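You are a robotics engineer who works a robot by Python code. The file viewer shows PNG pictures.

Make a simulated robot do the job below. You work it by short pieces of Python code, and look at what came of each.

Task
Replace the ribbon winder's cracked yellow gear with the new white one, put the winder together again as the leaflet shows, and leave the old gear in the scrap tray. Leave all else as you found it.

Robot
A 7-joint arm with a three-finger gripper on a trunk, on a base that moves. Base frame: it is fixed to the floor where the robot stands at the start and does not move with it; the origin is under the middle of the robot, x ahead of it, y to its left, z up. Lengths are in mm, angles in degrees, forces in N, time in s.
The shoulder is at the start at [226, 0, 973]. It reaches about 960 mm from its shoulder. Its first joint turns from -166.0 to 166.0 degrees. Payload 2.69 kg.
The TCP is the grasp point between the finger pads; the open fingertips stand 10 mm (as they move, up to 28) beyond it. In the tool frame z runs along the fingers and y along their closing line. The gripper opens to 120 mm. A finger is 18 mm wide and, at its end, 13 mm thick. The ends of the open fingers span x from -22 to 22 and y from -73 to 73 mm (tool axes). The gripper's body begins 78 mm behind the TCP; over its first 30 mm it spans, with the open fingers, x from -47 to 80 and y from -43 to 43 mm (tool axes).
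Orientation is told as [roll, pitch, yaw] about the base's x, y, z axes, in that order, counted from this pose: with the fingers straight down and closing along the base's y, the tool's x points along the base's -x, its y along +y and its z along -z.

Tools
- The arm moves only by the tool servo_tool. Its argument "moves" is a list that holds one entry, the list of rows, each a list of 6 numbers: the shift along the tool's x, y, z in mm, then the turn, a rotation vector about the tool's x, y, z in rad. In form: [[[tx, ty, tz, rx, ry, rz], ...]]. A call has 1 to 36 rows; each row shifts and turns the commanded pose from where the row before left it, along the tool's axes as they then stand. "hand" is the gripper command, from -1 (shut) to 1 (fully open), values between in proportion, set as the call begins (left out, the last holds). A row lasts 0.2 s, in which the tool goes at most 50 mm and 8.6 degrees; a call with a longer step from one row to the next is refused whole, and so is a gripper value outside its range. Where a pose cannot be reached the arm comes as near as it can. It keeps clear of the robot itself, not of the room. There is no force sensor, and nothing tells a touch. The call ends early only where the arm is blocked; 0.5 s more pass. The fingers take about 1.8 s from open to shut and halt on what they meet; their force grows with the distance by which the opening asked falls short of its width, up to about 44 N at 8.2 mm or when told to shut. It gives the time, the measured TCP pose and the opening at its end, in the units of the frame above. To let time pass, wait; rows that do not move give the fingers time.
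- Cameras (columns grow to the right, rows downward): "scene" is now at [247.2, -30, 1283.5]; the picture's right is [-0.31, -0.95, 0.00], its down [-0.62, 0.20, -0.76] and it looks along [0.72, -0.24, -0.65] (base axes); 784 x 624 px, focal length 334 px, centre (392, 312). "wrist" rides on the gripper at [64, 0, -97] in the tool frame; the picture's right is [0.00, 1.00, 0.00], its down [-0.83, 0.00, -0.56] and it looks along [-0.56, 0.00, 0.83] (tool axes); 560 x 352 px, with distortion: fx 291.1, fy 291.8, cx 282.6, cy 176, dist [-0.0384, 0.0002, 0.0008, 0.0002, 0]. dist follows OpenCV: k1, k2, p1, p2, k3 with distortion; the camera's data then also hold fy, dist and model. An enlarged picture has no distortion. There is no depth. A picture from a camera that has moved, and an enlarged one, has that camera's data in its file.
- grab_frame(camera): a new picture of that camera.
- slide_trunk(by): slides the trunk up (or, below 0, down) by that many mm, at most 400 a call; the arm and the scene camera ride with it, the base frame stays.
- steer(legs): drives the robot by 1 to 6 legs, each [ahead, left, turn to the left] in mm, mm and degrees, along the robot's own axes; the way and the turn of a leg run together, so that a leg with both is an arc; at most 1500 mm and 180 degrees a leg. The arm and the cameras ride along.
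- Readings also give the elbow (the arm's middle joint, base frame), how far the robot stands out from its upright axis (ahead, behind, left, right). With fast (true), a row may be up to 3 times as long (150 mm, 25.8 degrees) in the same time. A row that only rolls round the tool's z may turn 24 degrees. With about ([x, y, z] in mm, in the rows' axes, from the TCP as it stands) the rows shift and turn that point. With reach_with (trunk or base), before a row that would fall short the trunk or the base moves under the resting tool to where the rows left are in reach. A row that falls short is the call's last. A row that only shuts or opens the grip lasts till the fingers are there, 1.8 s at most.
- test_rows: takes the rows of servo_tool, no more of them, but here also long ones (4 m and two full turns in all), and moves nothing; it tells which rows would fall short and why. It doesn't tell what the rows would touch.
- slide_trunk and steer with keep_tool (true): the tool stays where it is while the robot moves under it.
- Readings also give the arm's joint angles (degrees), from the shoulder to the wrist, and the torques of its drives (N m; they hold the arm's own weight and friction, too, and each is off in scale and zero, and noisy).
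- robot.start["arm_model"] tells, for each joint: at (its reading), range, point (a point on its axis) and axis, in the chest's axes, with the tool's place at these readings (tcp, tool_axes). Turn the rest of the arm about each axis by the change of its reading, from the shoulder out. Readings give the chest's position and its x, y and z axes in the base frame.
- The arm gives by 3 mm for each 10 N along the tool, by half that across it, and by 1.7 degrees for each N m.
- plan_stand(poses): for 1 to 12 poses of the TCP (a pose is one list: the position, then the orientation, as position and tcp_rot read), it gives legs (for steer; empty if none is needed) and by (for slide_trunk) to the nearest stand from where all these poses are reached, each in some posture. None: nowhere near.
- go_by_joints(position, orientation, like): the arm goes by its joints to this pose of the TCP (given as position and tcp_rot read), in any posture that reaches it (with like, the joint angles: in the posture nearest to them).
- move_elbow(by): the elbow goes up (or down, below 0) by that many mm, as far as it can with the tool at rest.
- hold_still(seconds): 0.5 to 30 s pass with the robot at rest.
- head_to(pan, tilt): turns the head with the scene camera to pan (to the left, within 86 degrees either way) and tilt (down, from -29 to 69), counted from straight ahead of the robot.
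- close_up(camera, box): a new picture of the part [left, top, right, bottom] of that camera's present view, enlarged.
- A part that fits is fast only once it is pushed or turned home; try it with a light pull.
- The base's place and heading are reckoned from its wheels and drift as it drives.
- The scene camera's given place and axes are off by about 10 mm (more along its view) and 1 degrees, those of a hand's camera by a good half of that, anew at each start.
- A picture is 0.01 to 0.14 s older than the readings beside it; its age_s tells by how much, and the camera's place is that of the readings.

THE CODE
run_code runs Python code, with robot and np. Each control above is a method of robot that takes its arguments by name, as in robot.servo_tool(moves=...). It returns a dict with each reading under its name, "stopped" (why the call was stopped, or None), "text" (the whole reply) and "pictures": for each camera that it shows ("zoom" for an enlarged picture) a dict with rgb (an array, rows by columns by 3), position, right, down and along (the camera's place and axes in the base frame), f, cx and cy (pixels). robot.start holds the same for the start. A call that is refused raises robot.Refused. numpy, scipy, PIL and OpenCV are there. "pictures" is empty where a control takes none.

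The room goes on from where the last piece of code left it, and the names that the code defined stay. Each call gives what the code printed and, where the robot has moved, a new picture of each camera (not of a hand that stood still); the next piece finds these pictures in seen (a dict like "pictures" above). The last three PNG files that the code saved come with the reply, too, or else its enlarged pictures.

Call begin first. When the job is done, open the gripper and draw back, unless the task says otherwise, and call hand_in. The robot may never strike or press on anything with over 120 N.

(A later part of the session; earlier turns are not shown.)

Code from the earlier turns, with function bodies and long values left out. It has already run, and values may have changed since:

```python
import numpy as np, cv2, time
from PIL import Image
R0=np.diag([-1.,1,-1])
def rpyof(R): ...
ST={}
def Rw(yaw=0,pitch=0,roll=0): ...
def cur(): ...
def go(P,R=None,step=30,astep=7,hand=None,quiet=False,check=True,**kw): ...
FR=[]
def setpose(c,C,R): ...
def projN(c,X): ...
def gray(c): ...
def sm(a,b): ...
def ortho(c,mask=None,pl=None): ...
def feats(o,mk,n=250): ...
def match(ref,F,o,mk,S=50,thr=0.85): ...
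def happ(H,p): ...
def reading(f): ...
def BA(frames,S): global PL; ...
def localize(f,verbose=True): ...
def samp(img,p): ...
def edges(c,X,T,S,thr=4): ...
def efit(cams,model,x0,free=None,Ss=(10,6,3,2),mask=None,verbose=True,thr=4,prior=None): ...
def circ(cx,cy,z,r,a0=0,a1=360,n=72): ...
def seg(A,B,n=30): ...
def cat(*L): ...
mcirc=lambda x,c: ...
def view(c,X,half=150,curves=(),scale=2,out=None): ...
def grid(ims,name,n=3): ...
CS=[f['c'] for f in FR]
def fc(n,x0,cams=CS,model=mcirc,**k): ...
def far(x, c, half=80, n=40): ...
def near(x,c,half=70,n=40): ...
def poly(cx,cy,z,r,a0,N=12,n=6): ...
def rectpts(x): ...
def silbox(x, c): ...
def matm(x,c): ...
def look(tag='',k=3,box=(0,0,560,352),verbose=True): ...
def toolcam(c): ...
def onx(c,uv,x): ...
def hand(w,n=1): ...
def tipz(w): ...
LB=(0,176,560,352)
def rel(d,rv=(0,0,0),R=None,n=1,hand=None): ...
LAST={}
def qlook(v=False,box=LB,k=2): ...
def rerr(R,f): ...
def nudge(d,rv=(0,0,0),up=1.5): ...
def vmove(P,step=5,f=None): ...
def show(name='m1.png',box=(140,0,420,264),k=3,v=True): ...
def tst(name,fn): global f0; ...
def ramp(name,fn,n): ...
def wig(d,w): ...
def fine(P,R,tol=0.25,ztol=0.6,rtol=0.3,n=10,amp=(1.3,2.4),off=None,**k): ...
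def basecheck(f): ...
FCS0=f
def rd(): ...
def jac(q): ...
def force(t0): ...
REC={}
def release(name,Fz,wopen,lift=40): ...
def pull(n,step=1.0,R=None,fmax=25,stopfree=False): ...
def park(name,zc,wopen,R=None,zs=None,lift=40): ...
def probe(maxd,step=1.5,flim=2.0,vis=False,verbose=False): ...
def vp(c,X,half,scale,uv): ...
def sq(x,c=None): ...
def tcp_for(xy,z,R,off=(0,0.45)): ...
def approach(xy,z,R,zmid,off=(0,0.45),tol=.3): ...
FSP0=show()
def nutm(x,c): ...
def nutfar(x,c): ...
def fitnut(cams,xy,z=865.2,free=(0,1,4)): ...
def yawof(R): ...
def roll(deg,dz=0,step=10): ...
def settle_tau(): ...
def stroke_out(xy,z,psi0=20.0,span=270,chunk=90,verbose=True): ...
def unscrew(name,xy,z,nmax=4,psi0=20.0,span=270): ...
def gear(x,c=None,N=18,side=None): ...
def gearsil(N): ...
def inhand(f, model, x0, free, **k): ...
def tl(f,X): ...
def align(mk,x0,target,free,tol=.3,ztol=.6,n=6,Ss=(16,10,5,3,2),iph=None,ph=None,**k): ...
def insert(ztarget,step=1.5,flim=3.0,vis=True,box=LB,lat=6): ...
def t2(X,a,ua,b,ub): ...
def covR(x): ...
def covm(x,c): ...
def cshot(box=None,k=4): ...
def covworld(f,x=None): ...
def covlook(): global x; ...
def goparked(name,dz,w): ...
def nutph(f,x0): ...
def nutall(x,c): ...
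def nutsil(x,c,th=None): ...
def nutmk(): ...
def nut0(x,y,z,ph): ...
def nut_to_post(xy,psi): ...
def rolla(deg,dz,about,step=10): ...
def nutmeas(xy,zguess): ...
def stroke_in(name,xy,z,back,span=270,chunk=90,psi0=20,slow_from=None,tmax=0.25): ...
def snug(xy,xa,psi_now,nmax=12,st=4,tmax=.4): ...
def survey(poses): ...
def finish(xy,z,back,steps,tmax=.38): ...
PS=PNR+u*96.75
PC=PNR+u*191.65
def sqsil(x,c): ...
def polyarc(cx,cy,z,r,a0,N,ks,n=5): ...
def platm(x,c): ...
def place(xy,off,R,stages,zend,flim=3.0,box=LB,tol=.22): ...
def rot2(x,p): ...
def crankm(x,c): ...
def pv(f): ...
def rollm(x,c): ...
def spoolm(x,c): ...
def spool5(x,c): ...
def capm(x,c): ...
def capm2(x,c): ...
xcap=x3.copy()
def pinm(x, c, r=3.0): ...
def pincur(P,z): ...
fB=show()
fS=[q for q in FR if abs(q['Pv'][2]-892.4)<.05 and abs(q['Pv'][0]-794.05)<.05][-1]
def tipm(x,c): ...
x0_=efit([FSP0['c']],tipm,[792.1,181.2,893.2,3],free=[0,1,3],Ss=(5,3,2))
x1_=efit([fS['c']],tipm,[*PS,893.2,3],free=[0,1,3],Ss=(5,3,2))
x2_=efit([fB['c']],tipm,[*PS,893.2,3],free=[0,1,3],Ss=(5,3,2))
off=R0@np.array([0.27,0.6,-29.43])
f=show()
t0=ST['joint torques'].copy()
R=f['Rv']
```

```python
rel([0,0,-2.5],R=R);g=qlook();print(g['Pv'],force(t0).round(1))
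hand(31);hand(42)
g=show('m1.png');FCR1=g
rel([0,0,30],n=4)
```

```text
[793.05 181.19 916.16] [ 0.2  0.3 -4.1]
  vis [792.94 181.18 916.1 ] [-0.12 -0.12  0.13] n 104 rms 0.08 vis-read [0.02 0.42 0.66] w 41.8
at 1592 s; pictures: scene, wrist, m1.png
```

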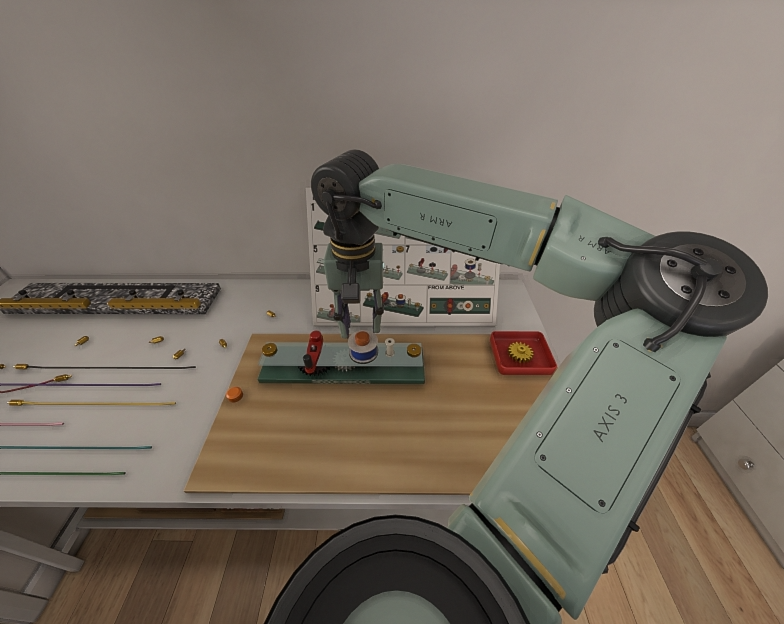

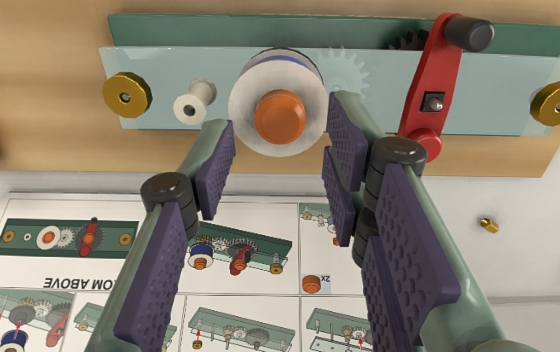

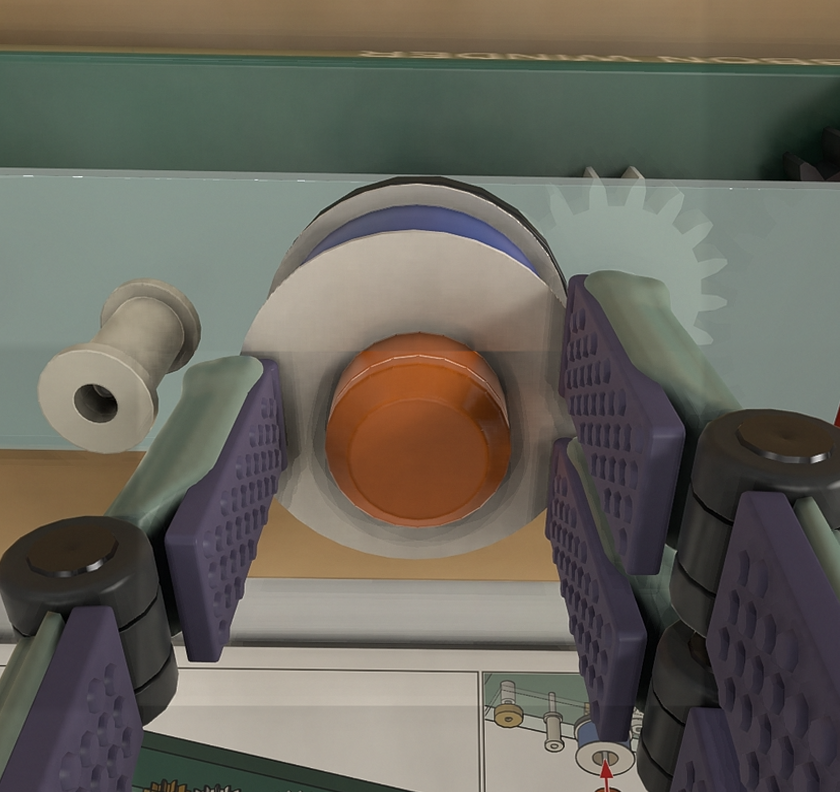

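```python
for i,q in enumerate(FR[:30]):
    if 'c' in q: print(i,q['c']['position'].round(0),q.get('Pv',np.zeros(3)).round(0),rpyof(q['Rv']).round(0) if 'Rv' in q else None,q.get('w'),q['c']['rgb'].shape)
    else: print(i,list(q.keys()))
print(len(CS),[ (c['position'].round(0)) for c in CS])
```

```text
0 [ 622.  201. 1063.] [701. 200. 984.] [ -0. -12.  -0.] 120.0 (1056, 1680, 3)
1 [ 679.  202. 1054.] [740. 200. 961.] [-0. -0. -0.] 120.0 (1056, 1680, 3)
2 [ 701.  100. 1043.] [761. 100. 949.] [ 0.  0. -0.] 120.0 (1056, 1680, 3)
3 [ 699.  322. 1043.] [760. 321. 949.] [ 0.  0. -0.] 120.0 (1056, 1680, 3)
4 [ 763.  223. 1085.] [799. 221. 980.] [-0. 14.  0.] 120.0 (1056, 1680, 3)
5 [ 719.   85. 1054.] [770. 119. 961.] [-0. -0. 35.] 120.0 (1056, 1680, 3)
6 [ 699.  161. 1058.] [760. 179. 966.] [12.  0.  0.] 120.0 (1056, 1680, 3)
7 [ 722.  286. 1053.] [771. 250. 960.] [ -0.  -0. -35.] 120.0 (1056, 1680, 3)
8 [ 765.  346. 1052.] [790. 290. 959.] [ -0.   0. -65.] 120.0 (1056, 1680, 3)
9 [ 792.  310. 1054.] [791. 250. 960.] [  0.   0. -90.] 120.0 (1056, 1680, 3)
10 [ 794.  201. 1053.] [792. 141. 960.] [ -0.  -0. -90.] 120.0 (1056, 1680, 3)
11 [ 804.  248. 1082.] [768. 199. 989.] [   0.    0. -125.] 120.0 (1056, 1680, 3)
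12 [ 717.  224. 1085.] [759. 180. 991.] [  0.   0. -45.] 120.0 (1056, 1680, 3)
13 [ 637.  121. 1004.] [720. 119. 929.] [  0. -15.  -0.] 120.0 (1056, 1680, 3)
14 [591. 330. 905.] [695. 329. 865.] [  1. -36.  -0.] 120.0 (1056, 1680, 3)
15 [ 659.  220. 1044.] [720. 218. 951.] [ 0. -0. -0.] 79.8 (1056, 1680, 3)
16 [ 659.  220. 1044.] [720. 218. 951.] [ 0. -0. -0.] 60.1 (1056, 1680, 3)
17 [ 659.  220. 1044.] [720. 218. 951.] [ 0. -0. -0.] 44.9 (1056, 1680, 3)
18 [ 659.  220. 1044.] [720. 218. 951.] [ 0. -0. -0.] 29.9 (1056, 1680, 3)
19 [ 659.  220. 1044.] [720. 218. 951.] [ 0. -0. -0.] 17.8 (1056, 1680, 3)
20 [ 659.  220. 1044.] [720. 218. 951.] [ 0. -0. -0.] 0.0 (1056, 1680, 3)
21 [ 631. -118. 1024.] [ 692. -120.  931.] [-0. -0. -0.] 120.0 (1056, 1680, 3)
22 [643.  24. 950.] [690. -58. 890.] [ -0. -25. -60.] 120.0 (1056, 1680, 3)
23 [ 732.  182. 1052.] [793. 180. 959.] [-0. -0. -0.] 43.6 (352, 1120, 3)
24 [ 732.  181. 1052.] [793. 180. 959.] [-0. -0. -0.] 43.6 (352, 1120, 3)
25 [ 732.  182. 1052.] [793. 180. 959.] [-0. -0. -0.] 43.6 (352, 1120, 3)
26 [ 733.  181. 1052.] [794. 180. 959.] [-0. -0. -0.] 43.6 (352, 1120, 3)
27 [ 733.  181. 1052.] [794. 180. 959.] [-0. -0. -0.] 43.6 (352, 1120, 3)
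28 [ 733.  181. 1052.] [794. 180. 959.] [-0. -0. -0.] 43.6 (352, 1120, 3)
29 [ 732.  182. 1052.] [793. 180. 959.] [-0. -0. -0.] 43.6 (352, 1120, 3)
14 [array([ 622.,  201., 1063.]), array([ 679.,  202., 1054.]), array([ 701.,  100., 1043.]), array([ 699.,  322., 1043.]), array([ 763.,  223., 1085.]), array([ 719.,   85., 1054.]), array([ 699.,  161., 1058.]), array([ 722.,  286., 1053.]), array([ 765.,  346., 1052.]), array([ 792.,  310., 1054.]), array([ 794.,  201., 1053.]), array([ 804.,  248., 1082.]), array([ 717.,  224., 1085.]), array([ 637.,  121., 1004.])]
at 1592 s; pictures: none, as the robot has not moved
```

```python
rel([0,0,12],n=2)
fs=survey([([760,321,950],Rw(0)),([740,200,961],Rw(0)),([761,100,950],Rw(0)),([720,119,932],Rw(0,-15)),([680,181,900],Rw(0,-38))])
print([(q['n'],q['Pv'].round(1)) for q in fs])
def capw(x,c):
    return cat(far([x[0],x[1],x[2]-2.97,13.28],c,80,40),near([x[0],x[1],x[2]-14.73,13.3],c,60,32),circ(x[0],x[1],x[2],9.55,n=48))
old=[FR[i]['c'] for i in (3,1,2,13)]
xo=efit(old,capw,[792.1,181.2,902.4],Ss=(6,3,2),thr=3)
xn_=efit([q['c'] for q in fs[:4]],capw,[793.3,181.3,902],Ss=(8,5,3,2),thr=3)
grid([view(c,xo,half=110,scale=2,curves=[capw(xo,c)]) for c in old]+[view(q['c'],xn_,half=110,scale=2,curves=[capw(xn_,q['c'])]) for q in fs[:4]],'m1.png',n=4)
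grid([view(FR[14]['c'],[792.1,181.2,890],half=130,scale=3),view(fs[4]['c'],[793.3,181.2,890],half=195,scale=2)],'m2.png',n=2)
```

```text
Traceback (most recent call last):
  File "code114", line 3, in <module>
    fs=survey([([760,321,950],Rw(0)),([740,200,961],Rw(0)),([761,100,950],Rw(0)),([720,119,932],Rw(0,-15)),([680,181,900],Rw(0,-38))])
  File "code84", line 6, in survey
    go(P,R,hand=1,quiet=True);fs.append(look(verbose=False))
    ~~^^^^^^^^^^^^^^^^^^^^^^^
  File "code14", line 9, in go
    if 'would fall short' in t: raise RuntimeError(t)
                                ^^^^^^^^^^^^^^^^^^^^^
RuntimeError: would fall short: row 2, 3, 4 (row 2: joint 4 at its end (1 is at the shoulder); short by 14.0 mm and 4.0 degrees; the last pose is in reach with the trunk moved by -150.0 mm; with reach_with the robot looks for a place from which the rows are in reach)
at 1600 s; pictures: scene, wrist, 5308_zoom.png, 5309_zoom.png, 5310_zoom.png
```

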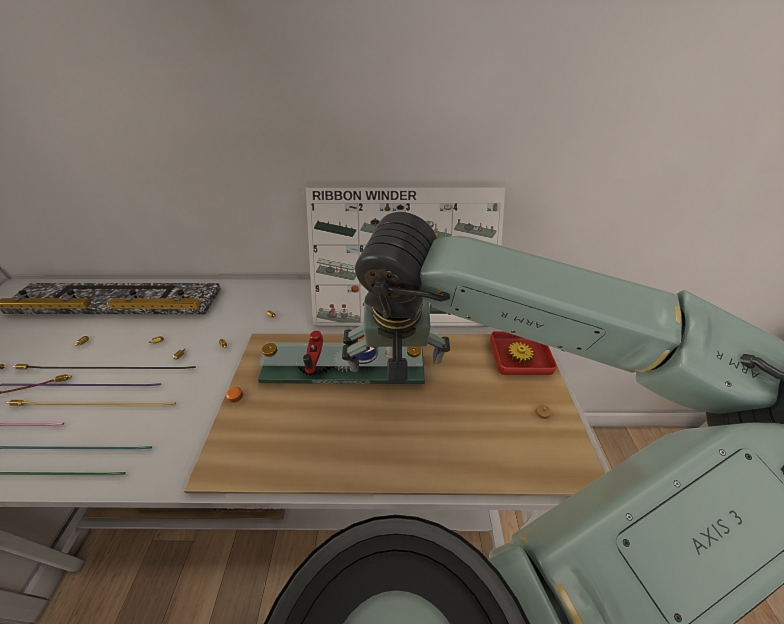

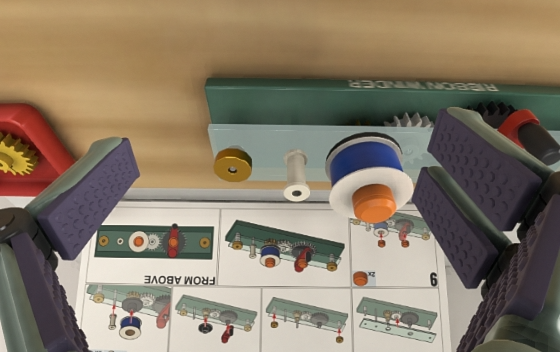

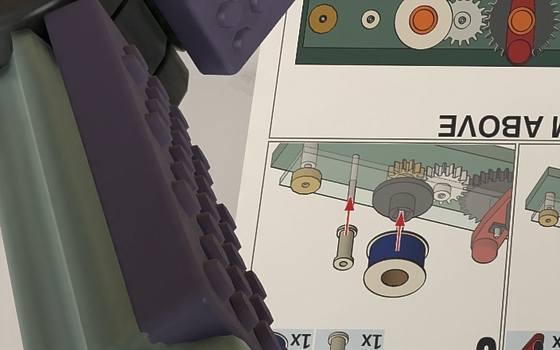

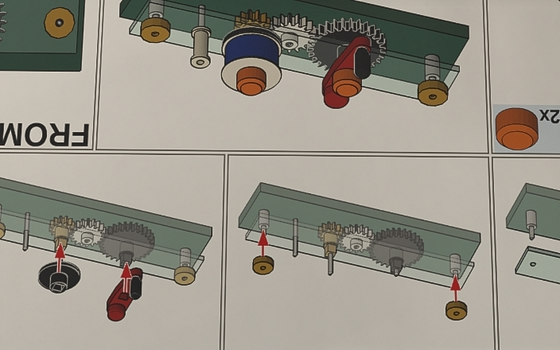

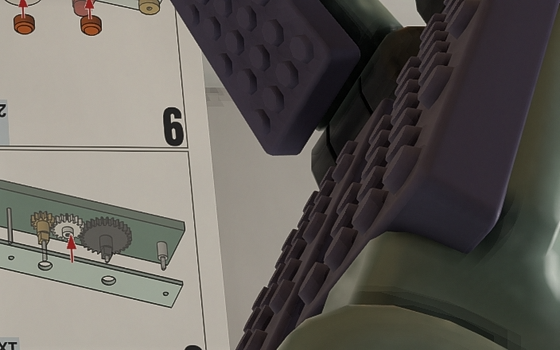

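```python
fs=FR[-4:]
print([(q['n'],q['Pv'].round(1)) for q in fs])
def capw(x,c):
    return cat(far([x[0],x[1],x[2]-2.97,13.28],c,80,40),near([x[0],x[1],x[2]-14.73,13.3],c,60,32),circ(x[0],x[1],x[2],9.55,n=48))
old=[FR[i]['c'] for i in (3,1,2,13)]
xo=efit(old,capw,[792.1,181.2,902.4],Ss=(6,3,2),thr=3)
xn_=efit([q['c'] for q in fs[:4]],capw,[793.3,181.3,902],Ss=(8,5,3,2),thr=3)
sp=lambda x,c: cat(near([x[0],x[1],x[2],28.02],c,80,40),far([x[0],x[1],x[2],28.02],c,80,40))
so=efit(old,sp,[792.1,181.0,886.6],Ss=(6,3,2),thr=3);sn=efit([q['c'] for q in fs],sp,[793.5,181.1,886.6],Ss=(6,3,2),thr=3)
grid([view(c,xo,half=110,scale=2,curves=[capw(xo,c)]) for c in old]+[view(q['c'],xn_,half=110,scale=2,curves=[capw(xn_,q['c'])]) for q in fs[:4]],'m1.png',n=4)
```

```text
[(93, array([760.1, 321.3, 950.5])), (171, array([740.1, 199.8, 961.6])), (195, array([761.3,  99. , 950.6])), (282, array([719.9, 119.2, 931.3]))]
   fit [792.1  181.19 902.49] inl 243/265 of 480 rms 0.37
   fit [793.44 181.28 901.86] inl 246/280 of 480 rms 0.38
   fit [792.08 181.08 886.75] inl 130/158 of 320 rms 0.38
   fit [793.56 180.63 886.79] inl 139/165 of 320 rms 0.38
at 1600 s; pictures: m1.png
```

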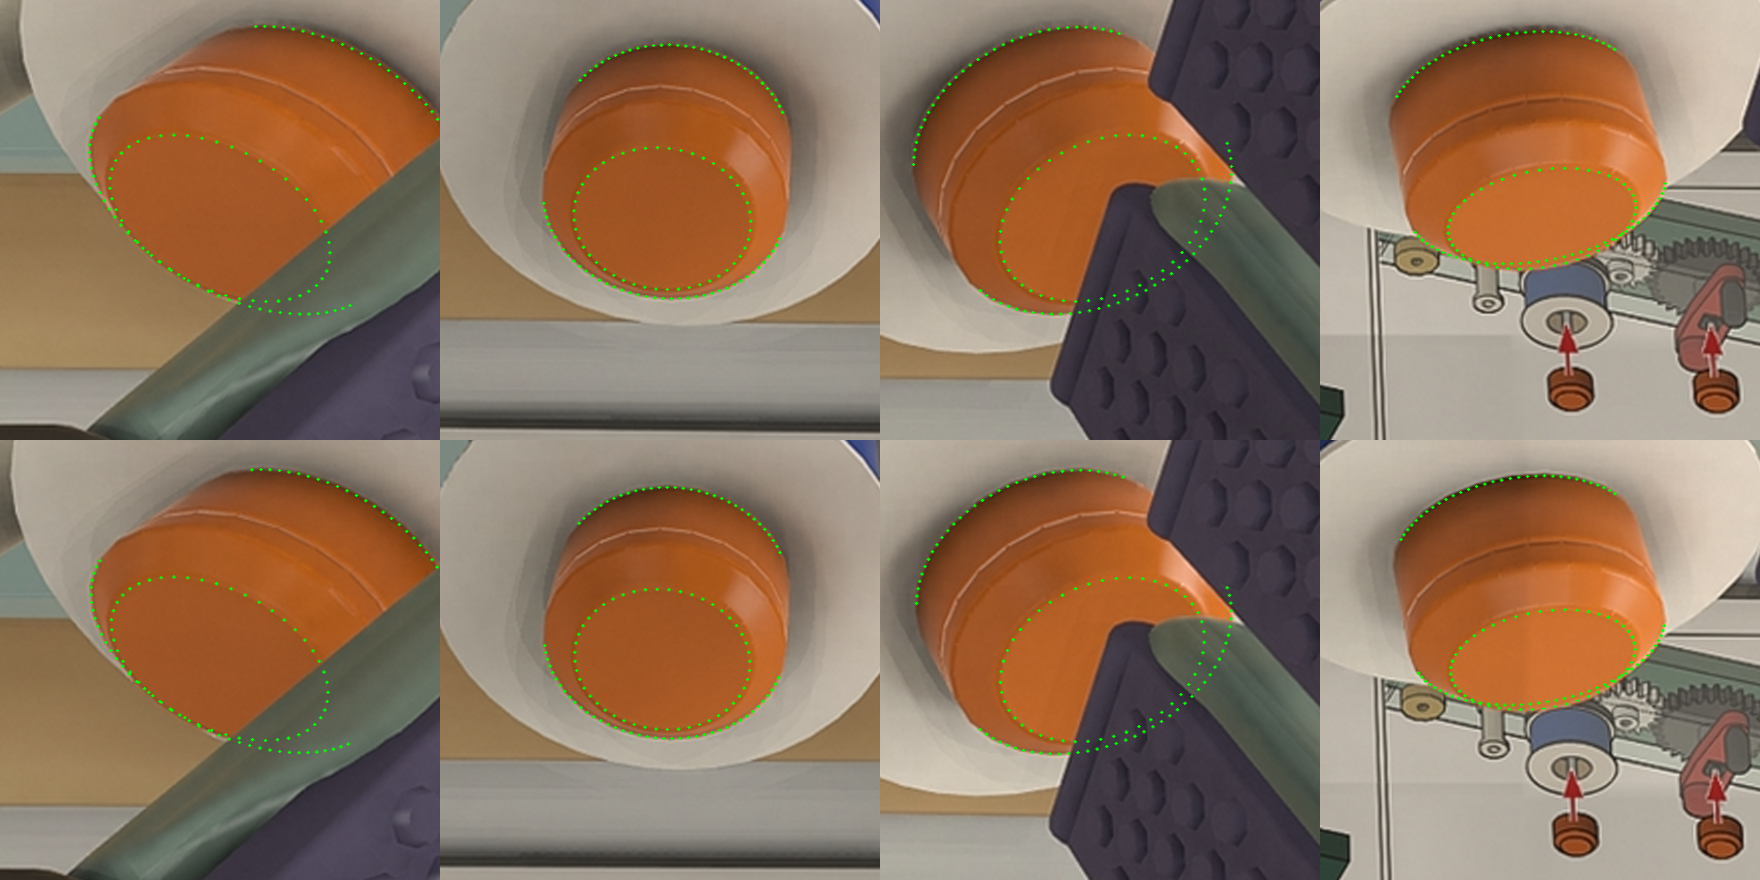

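```python
go([760,150,955],Rw(0),quiet=True,hand=42/60-1)
go([793.1,180.7,945],Rw(0),quiet=True)
qlook();f=LAST['f'];rel(np.array([793.1,180.75,925])-f['Pv'],n=3)
fine([793.1,180.75,925],Rw(0),tol=.5,ztol=1)
rel([0,0,-8.3],n=2)
f=fine([793.1,180.75,916.7],Rw(0),tol=.25,ztol=.5)
hand(31);hand(0)
g=qlook(v=True)
f,F=pull(2,1.0)
```

```text
fine [793.02 180.73 925.55] [-0.12 -0.19  0.15] err [ 0.08  0.02 -0.55] it 0 n 109 w 41.8
  fine [793.25 180.56 916.9 ] [-0.13 -0.18  0.15] err [-0.15  0.19 -0.2 ] it 0 n 104 w 41.8
  vis [793.19 180.65 916.88] [-0.19 -0.2   0.2 ] n 93 rms 0.04 vis-read [ 0.51  0.13 -0.37] w 26.2
   cmd +1.0 moved [0.01 0.01 0.  ] F [ 0.1 -0.2 -2.8] w 26.2
   cmd +2.0 moved [ 0.03  0.01 -0.01] F [-0.5 -0.6 -5.9] w 26.2
at 1609 s; pictures: scene, wrist, 5339_zoom.png, 5342_zoom.png, 5343_zoom.png
```

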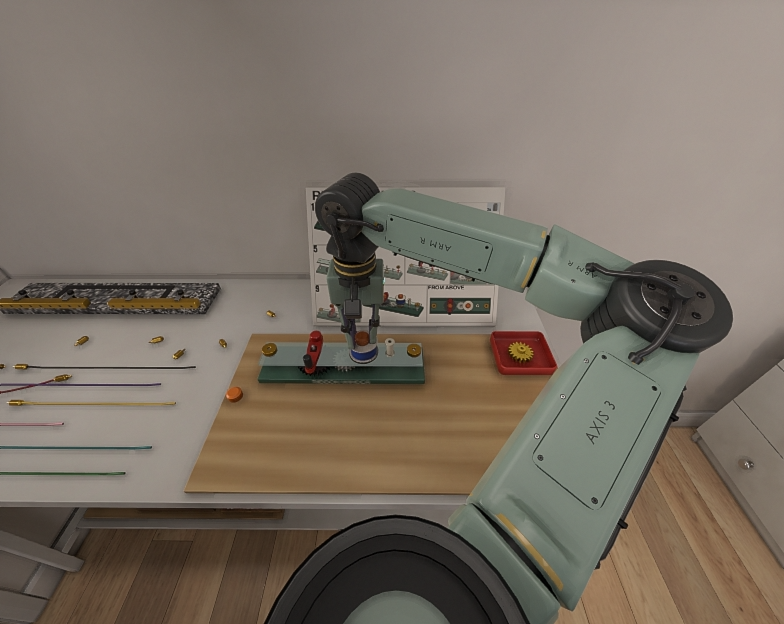

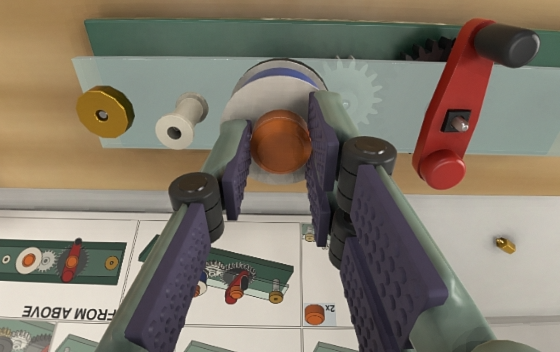

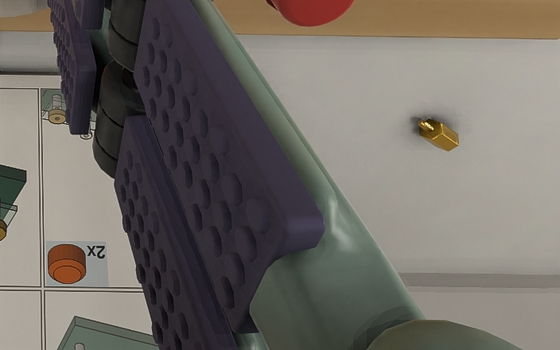

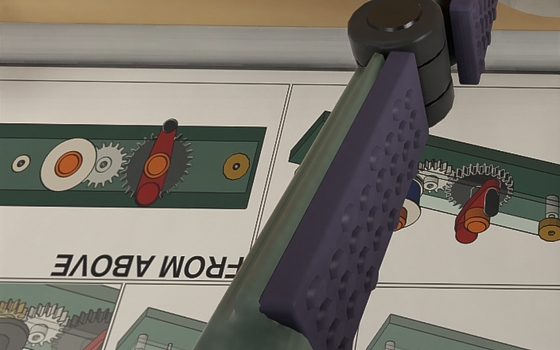

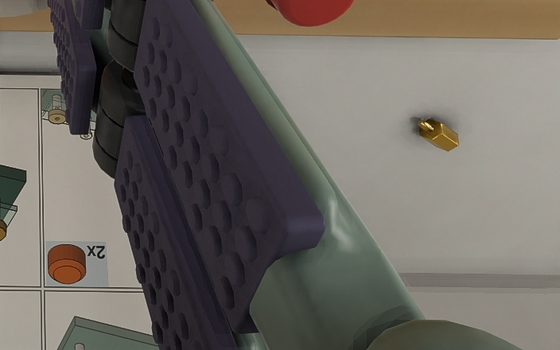

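```python
print(FCS0.keys())
Ta=settle_tau()
rel([0,0,-2],R=f['Rv']);Tb=settle_tau();print('F(b)-F(a)',force(Ta).round(1),qlook()['Pv'])
hand(31);Tc=settle_tau();print('F(c)-F(a)',force(Ta).round(1),'F(c)-F(b)',force(Tb).round(1),qlook()['Pv'])
```

```text
dict_keys(['tag', 'cam', 'P', 'R', 'q', 'w', 'Pm', 'Rm', 'c', 'Rv', 'Pv', 'n'])
F(b)-F(a) [0.5 0.2 5. ] [793.21 180.64 916.87]
F(c)-F(a) [ 0.9 -0.4  6.1] F(c)-F(b) [ 0.5 -0.6  1.1] [793.21 180.63 916.85]
at 1613 s; pictures: scene, wrist, 5350_zoom.png, 5354_zoom.png, 5355_zoom.png
```

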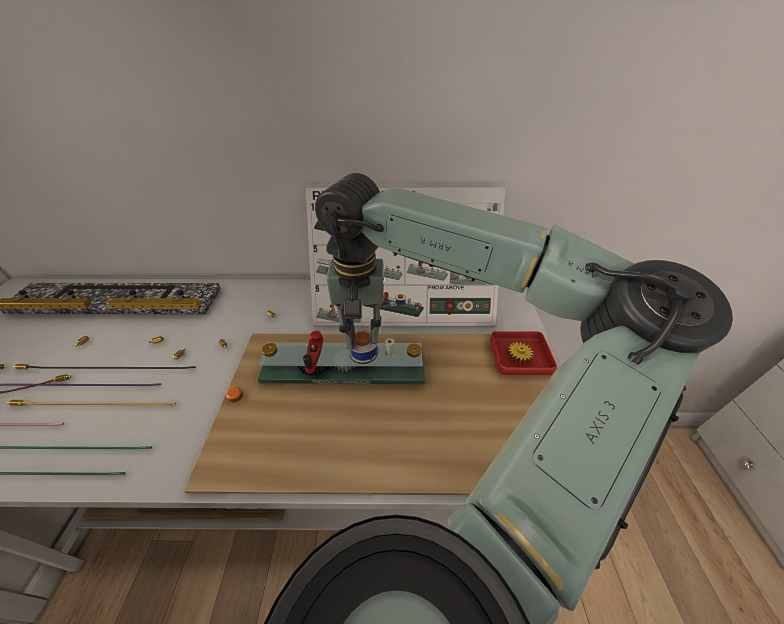

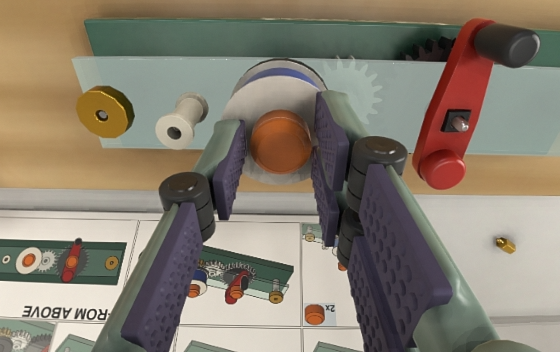

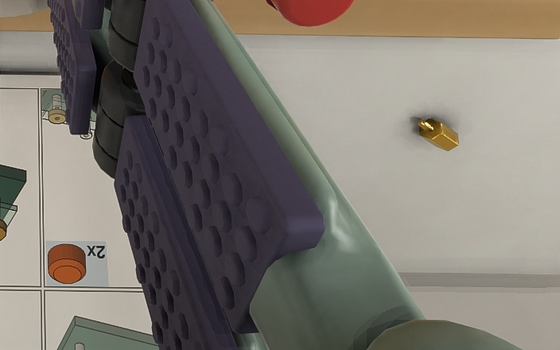

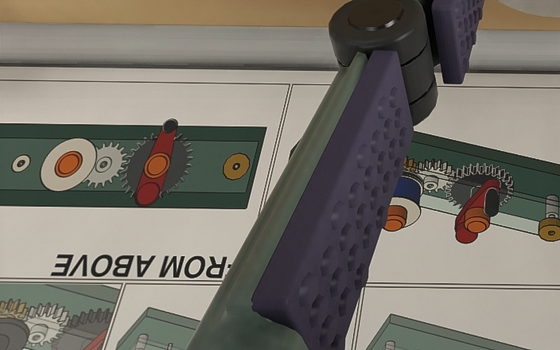

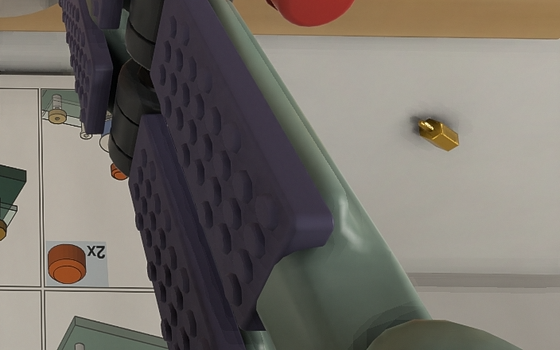

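```python
hand(42);rel([0,0,40],n=5)
P=REC['capC']['P']
go([P[0],P[1],957],Rw(0),quiet=True)
goparked('capC',25,42)
print(REC['capC']['P'],REC['capC']['f']['Pv'],REC['capC']['f']['Pm'],REC['capC']['f']['n'],rpyof(REC['capC']['R']))
xr,cr=inhand(REC['capC']['f'],capm,[0,0.5,-14.5,0,0],[0,1])
P,R=rd();print(P,rpyof(R))
f=cshot();x,c=inhand(f,capm,[0,0.5,-14.5-(P[2]-REC['capC']['f']['Pm'][2]),0,0],[0,1],Ss=(24,16,10,5,3,2))
grid([view(cr,xr[:3],half=200,curves=[capm(xr,cr)],scale=1.5),view(c,x[:3],half=200,curves=[capm(x,c)],scale=1.5)],'m1.png',n=2)
```

```text
t 1619.4 W [724.33 417.75 861.7 ] rpy [ 0.1 -0.2 -0.4] w 41.9 q [ 16.6 102.7 -88.5 110.8 -77.8  86.8 -85.6]
[724.27 419.29 837.96] [725.27 419.88 836.93] [725.27 419.88 836.93] 0 [-0.43 -0.02 -0.24]
   fit [  0.88   0.11 -14.5    0.     0.  ] inl 31/39 of 72 rms 0.37
[725.04 417.99 862.07] [ 0.08 -0.13 -0.45]
   fit [  0.86   2.08 -39.64   0.     0.  ] inl 43/50 of 72 rms 0.46
at 1620 s; pictures: scene, wrist, m1.png
```

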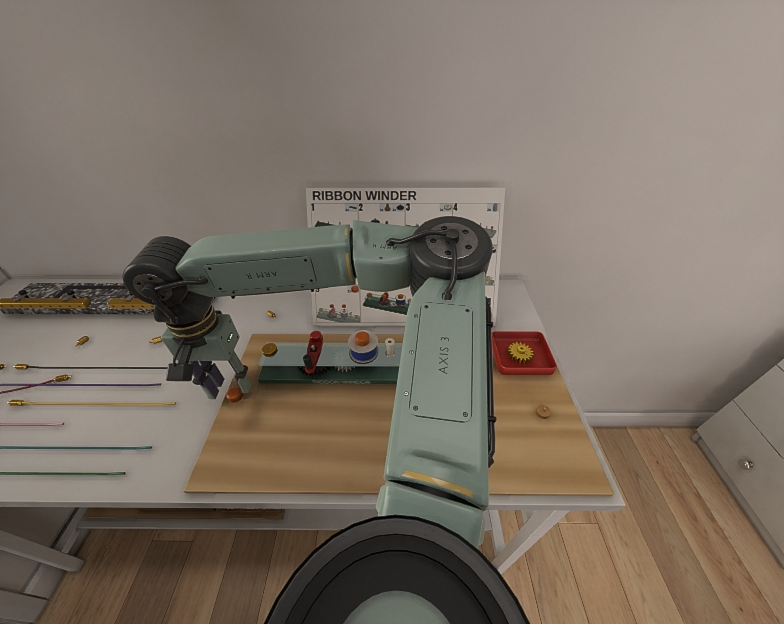

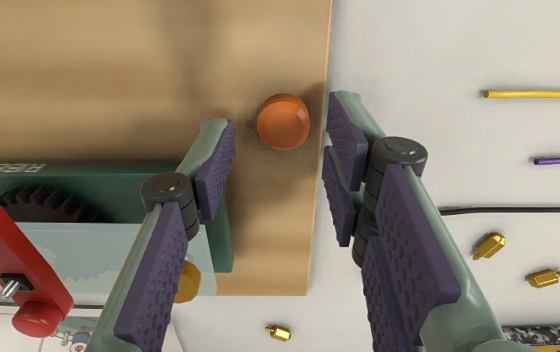

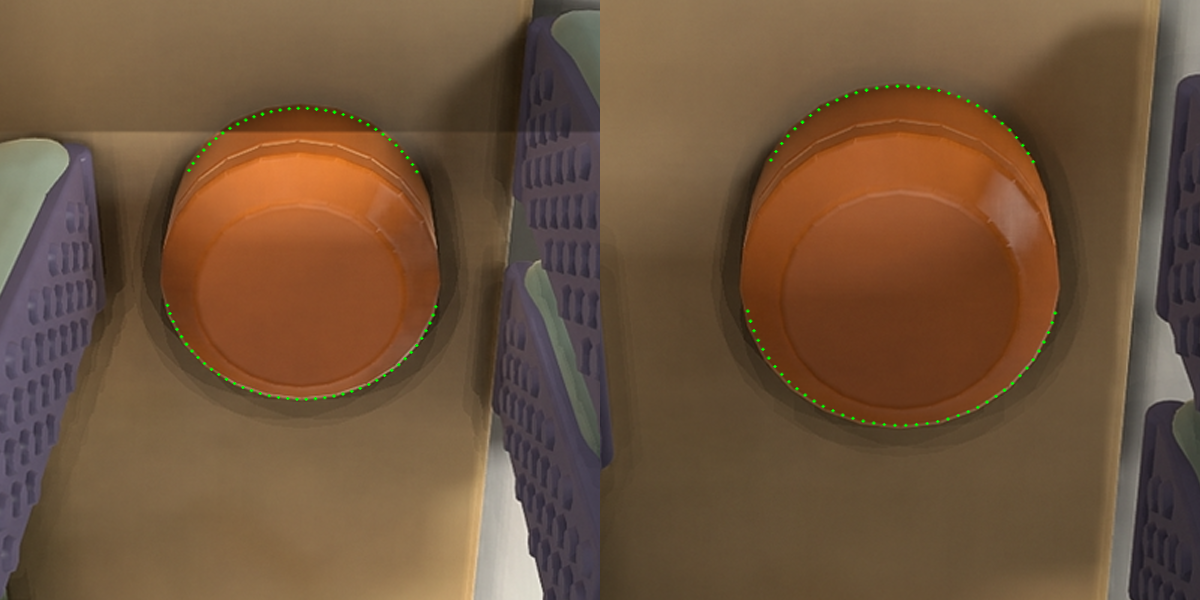

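```python
rel([x[0]-.3,x[1]-.6,-(P[2]-841)],n=3);P,R=rd();print(P)
rel([0,0,-(P[2]-837.3)]);P,R=rd();print(P,rpyof(R))
zc=822.4-P[2]
x,c=align(lambda:capm,[0.3,0.6,zc,0,0],[0.2,0.6,zc],[0,1],tol=.4,ztol=1.0)
P,R=rd();print(P,rpyof(R))
hand(31);hand(0)
P,R=rd();print(P,rpyof(R),ST['width']);zc=822.4-P[2]
FG1=cshot();x,c=inhand(FG1,capm,[*x[:2],zc,0,0],[0,1])
rel([0,0,25],n=4)
FG2=cshot();x3,c3=inhand(FG2,capm,x,[0,1]);x4,c3=inhand(FG2,capm2,x3,[0,1,3,4],Ss=(3,2),thr=2)
xcap=x3.copy()
Pc,_=cur()
go([Pc[0],Pc[1],960],Rw(0),step=20,quiet=True)
go([PC[0]+22,PC[1],950],Rw(0),step=25)
fB=show()
xq,cq=inhand(fB,capm,xcap,[0,1])
x2_=efit([fB['c']],tipm,[*PC,872.0,3],free=[0,1,3],Ss=(5,3,2))
grid([view(cq,xq[:3],half=135,curves=[capm(xq,cq)],scale=2),view(fB['c'],x2_[:3],half=45,scale=6,curves=[tipm(x2_,fB['c'])])],'m2.png',n=2)
```

```text
[725.92 420.31 841.32]
[725.72 419.55 838.05] [ 0.08 -0.19 -0.39]
   fit [  0.71   0.14 -15.65   0.     0.  ] inl 39/46 of 72 rms 0.45
  aligned [  0.58   0.44 -15.65   0.     0.  ] it 2
[725.85 419.27 837.42] [ 0.13 -0.13 -0.43]
[724.96 418.96 837.67] [ 0.05 -0.13 -0.06] 26.6
   fit [  0.71   0.96 -15.27   0.     0.  ] inl 26/37 of 72 rms 0.50
   fit [  0.59   0.45 -15.27   0.     0.  ] inl 39/48 of 72 rms 0.49
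   fit [  0.74   0.52 -15.27  -0.28   0.03] inl 63/71 of 140 rms 0.46
t 1633.9 W [815.17 277.25 949.2 ] rpy [-0.2  0.3 -0. ] w 26.6 q [  35.1  104.5  -78.2  103.8  -72.6   98.  -108.4]
  vis [814.51 277.8  949.02] [-0.3   0.4  -0.09] n 125 rms 0.04 vis-read [-0.28 -0.35 -0.03] w 26.6
   fit [  0.73   0.56 -15.27   0.     0.  ] inl 28/45 of 72 rms 0.31
   fit [793.86 276.32 872.     2.98] inl 51/51 of 54 rms 0.12
at 1634 s; pictures: scene, wrist, m1.png, m2.png
```

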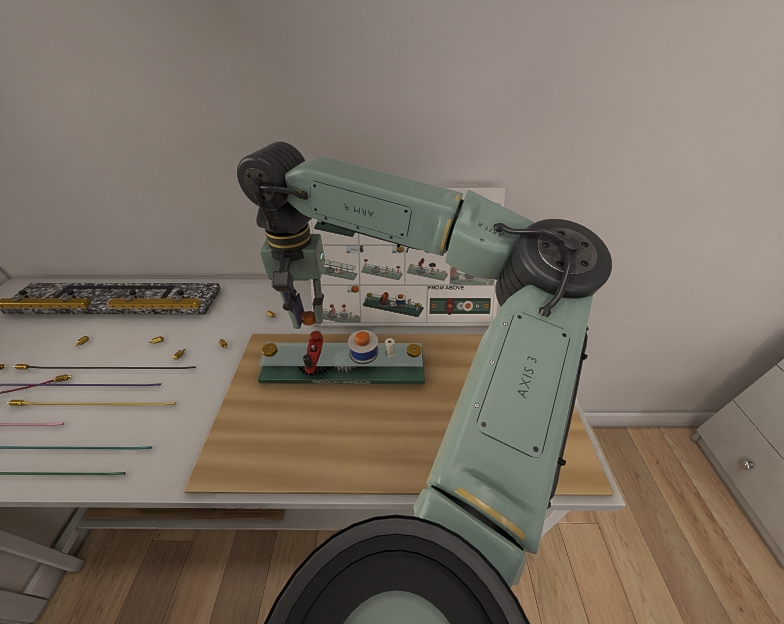

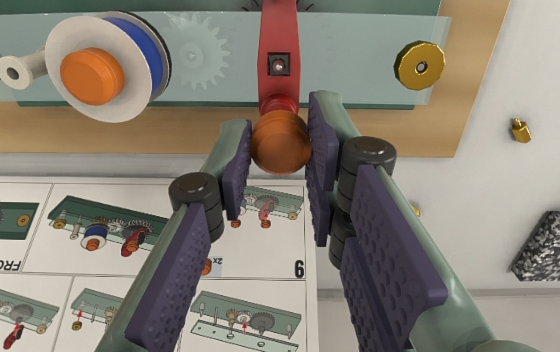

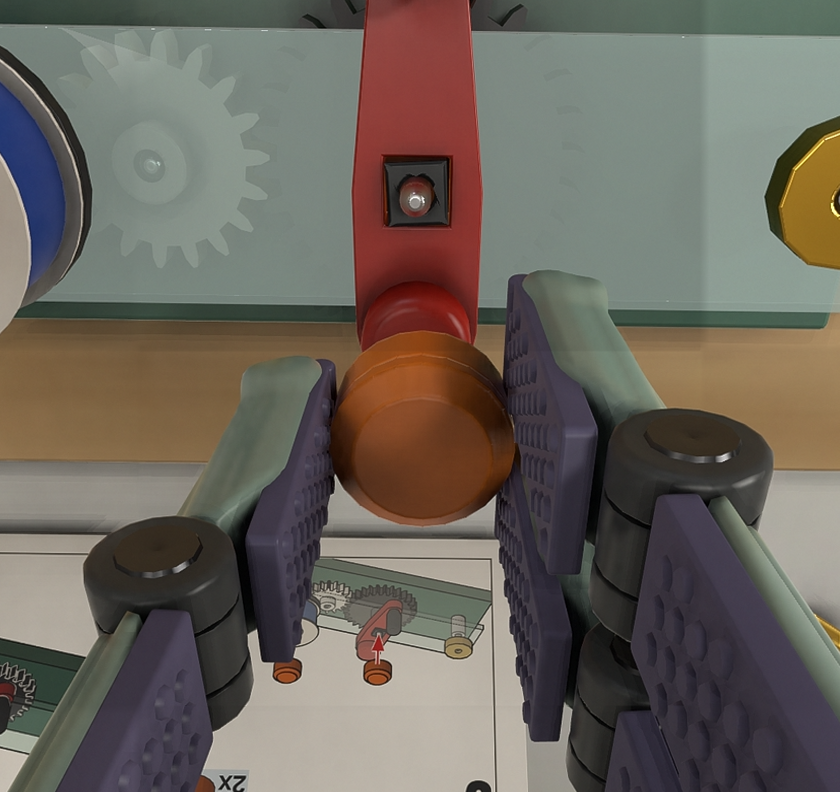

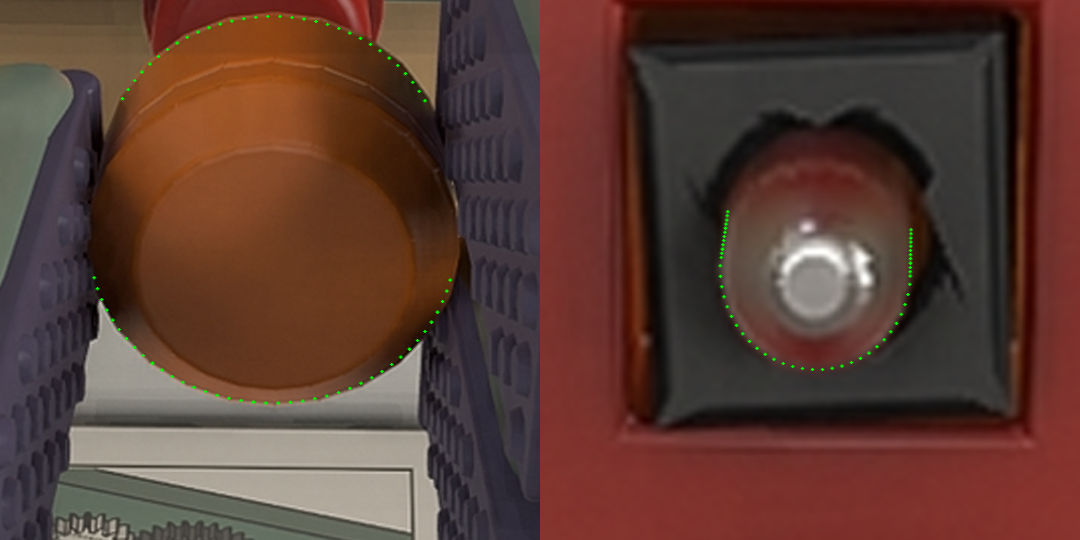

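```python
off=R0@np.array([0.35,0.55,-29.4])
go([PC[0],PC[1]-.5,935],Rw(0),step=15,quiet=True)
f,F=place((793.88,276.33),off,Rw(0),[885,876.5],865.2,flim=4,box=LB,tol=.2)
f=show()
xq,cq=inhand(f,capm,xcap,[0,1])
```

```text
fine [793.34 275.3  913.88] [ 0.19 -0.06 -0.11] err [0.16 0.38 0.52] it 0 n 75 w 26.6
  fine [793.34 275.55 906.44] [ 0.19 -0.06 -0.11] err [ 0.16  0.14 -0.54] it 2 n 75 w 26.6
   cmd 904.9 z 905.02 dxy [0.02 0.03] F [ 0.1 -0.  -0.4]
   cmd 903.4 z 903.60 dxy [0.01 0.02] F [ 0.   0.1 -0.5]
   cmd 901.9 z 902.17 dxy [0.07 0.09] F [ 0.  -0.  -0.1]
   cmd 900.4 z 900.20 dxy [0.02 0.06] F [ 0.3 -0.  -0.6]
   cmd 898.9 z 899.14 dxy [0.01 0.11] F [ 0.1 -0.1 -0.7]
   cmd 897.4 z 897.01 dxy [-0.    0.15] F [ 0.6  0.2 -0.3]
   cmd 895.9 z 895.71 dxy [0.08 0.12] F [ 0.7 -0.1 -0.6]
   cmd 894.4 z 894.94 dxy [0.13 0.08] F [ 0.7 -0.1  1.8]
   cmd 892.9 z 895.05 dxy [0.16 0.14] F [ 0.7 -0.2  3.9]
   cmd 891.6 z 894.98 dxy [0.14 0.16] F [ 0.6 -0.6  6.4]
part bottom [793.93 276.09 865.58]
  vis [793.55 275.7  894.98] [-0.24 -0.16 -0.2 ] n 68 rms 0.05 vis-read [-0.54 -0.75 -0.08] w 26.1
   fit [  0.46   0.76 -15.27   0.     0.  ] inl 34/41 of 72 rms 0.42
at 1652 s; pictures: scene, wrist, m1.png
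```

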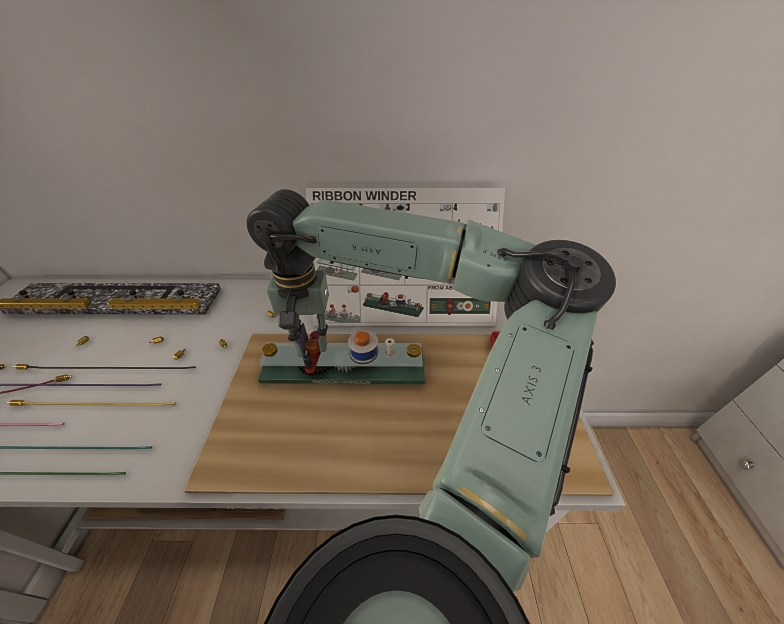

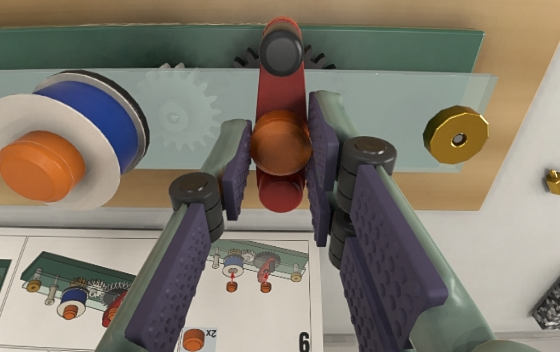

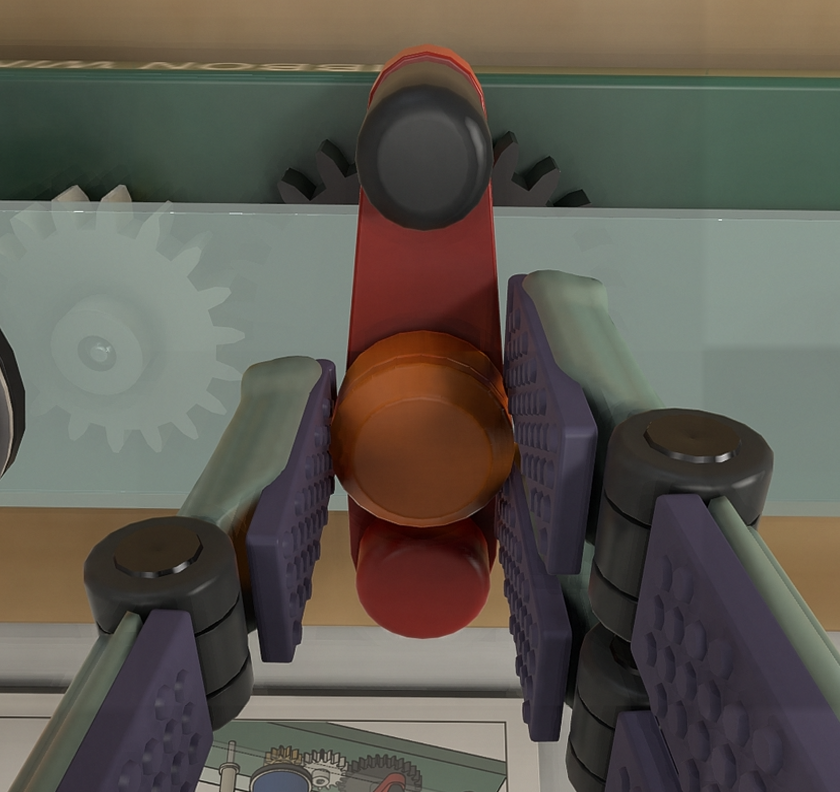

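```python
t0=ST['joint torques'].copy();R=f['Rv'];base=-6.8
for i in range(2):
    rel([0,0,-1],R=R);g=qlook();print(g['Pv'],(force(t0)-[0,0,base]).round(1),g['w'])
robot.hold_still(seconds=0.5)
for i in range(9):
    rel([0,0,1],R=R);g=qlook();F=force(t0)-[0,0,base];print('up',i+1,g['Pv'],F.round(1),g['w'])
    if F[2]<-2.5 or g['Pv'][2]>895.8: break
```

```text
[793.49 275.68 895.  ] [0.1 0.  8.5] 26.1
[793.48 275.68 895.04] [ 0.1 -0.3 10.8] 26.1
up 1 [793.48 275.68 895.03] [ 0.2 -0.2 10.9] 26.1
up 2 [793.48 275.68 895.01] [0.3 0.  8.6] 26.1
up 3 [793.49 275.67 895.08] [0.5 0.  6.3] 26.1
up 4 [793.5  275.67 895.06] [0.4 0.4 4.2] 26.1
up 5 [793.53 275.67 895.11] [0.1 0.3 2.3] 26.1
up 6 [793.5  275.66 895.05] [ 0.   0.4 -0.2] 26.1
up 7 [793.49 275.52 895.08] [-0.9  0.6 -3.2] 26.1
at 1660 s; pictures: scene, wrist, 5523_zoom.png, 5526_zoom.png, 5527_zoom.png
```

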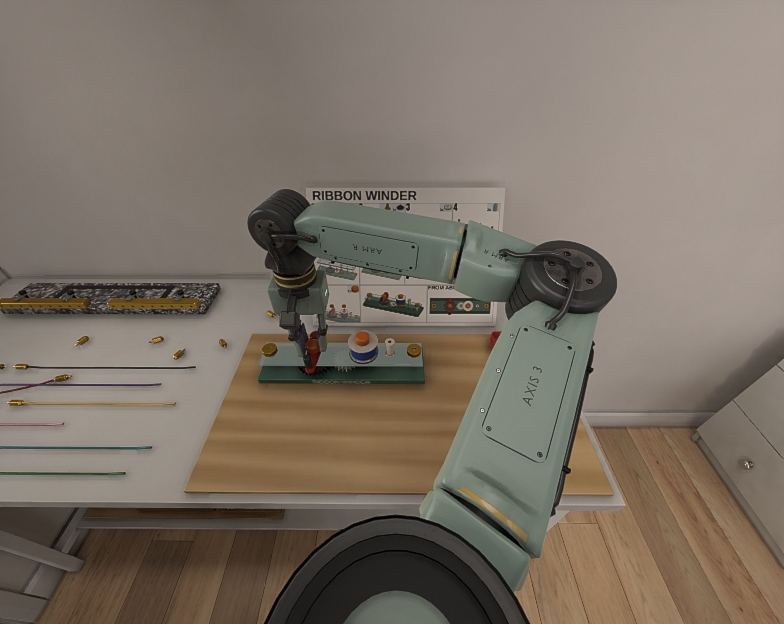

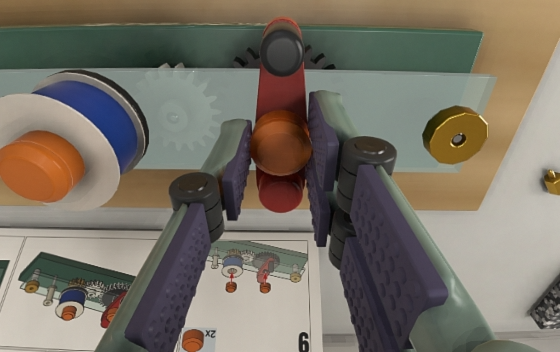

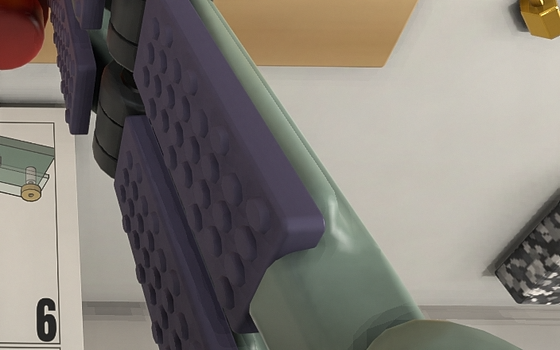

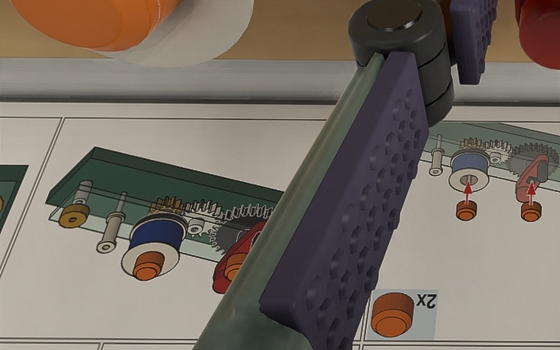

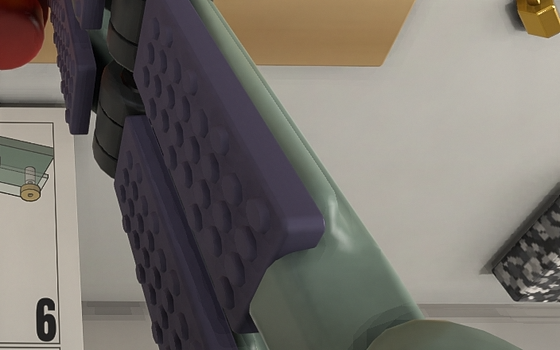

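```python
Ta=settle_tau()
rel([0,0,-1],R=R);Tb=settle_tau();print('F(b)-F(a)',force(Ta).round(1),qlook()['Pv'])
hand(31);Tc=settle_tau();print('F(c)-F(a)',force(Ta).round(1),qlook()['Pv'])
hand(42);rel([0,0,62],n=8)
fs=survey([([760,321,952],Rw(0)),([740,200,961],Rw(0)),([761,100,952],Rw(0)),([799,221,980],Rw(0,14)),([771,250,960],Rw(-35)),([770,119,961],Rw(35))])
print([(q['n'],q['Pv'].round(1)) for q in fs])
new=[q['c'] for q in fs];old=[FR[i]['c'] for i in (3,1,2,4,7,5)]
for nm,mod,xo,xn in [('capS',capw,[792.1,181.2,902.4],[793.4,181.3,902]),('capC',capw,[792.45,276.0,880.4],[793.9,276.3,880.4]),('spool',sp,[792.1,181,886.7],[793.5,180.7,886.7])]:
    print(nm);efit(old,mod,xo,Ss=(6,3,2),thr=3);efit(new,mod,xn,Ss=(6,3,2),thr=3)
Image.fromarray(np.vstack([FR[1]['c']['rgb'][100:700],fs[1]['c']['rgb'][100:700]])).save('m1.png')
```

```text
F(b)-F(a) [0.2 0.3 0.1] [793.47 275.53 894.91]
F(c)-F(a) [1.3 0.4 2.9] [793.58 275.63 895.19]
[(96, array([760.1, 319.3, 950.9])), (157, array([738.4, 200.5, 961.5])), (197, array([762.4,  99. , 951. ])), (114, array([798.1, 220.7, 981. ])), (177, array([772. , 249.3, 960.3])), (150, array([770.4, 120.6, 961. ]))]
capS
   fit [792.09 181.21 902.48] inl 466/498 of 720 rms 0.30
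   fit [793.41 181.28 901.85] inl 454/486 of 720 rms 0.30
capC
   fit [792.49 275.98 880.38] inl 398/467 of 720 rms 0.44
   fit [793.82 276.3  880.46] inl 383/468 of 720 rms 0.40
spool
   fit [792.13 181.01 886.64] inl 275/321 of 480 rms 0.35
   fit [793.61 180.56 886.64] inl 286/333 of 480 rms 0.35
at 1678 s; pictures: scene, wrist, m1.png
```

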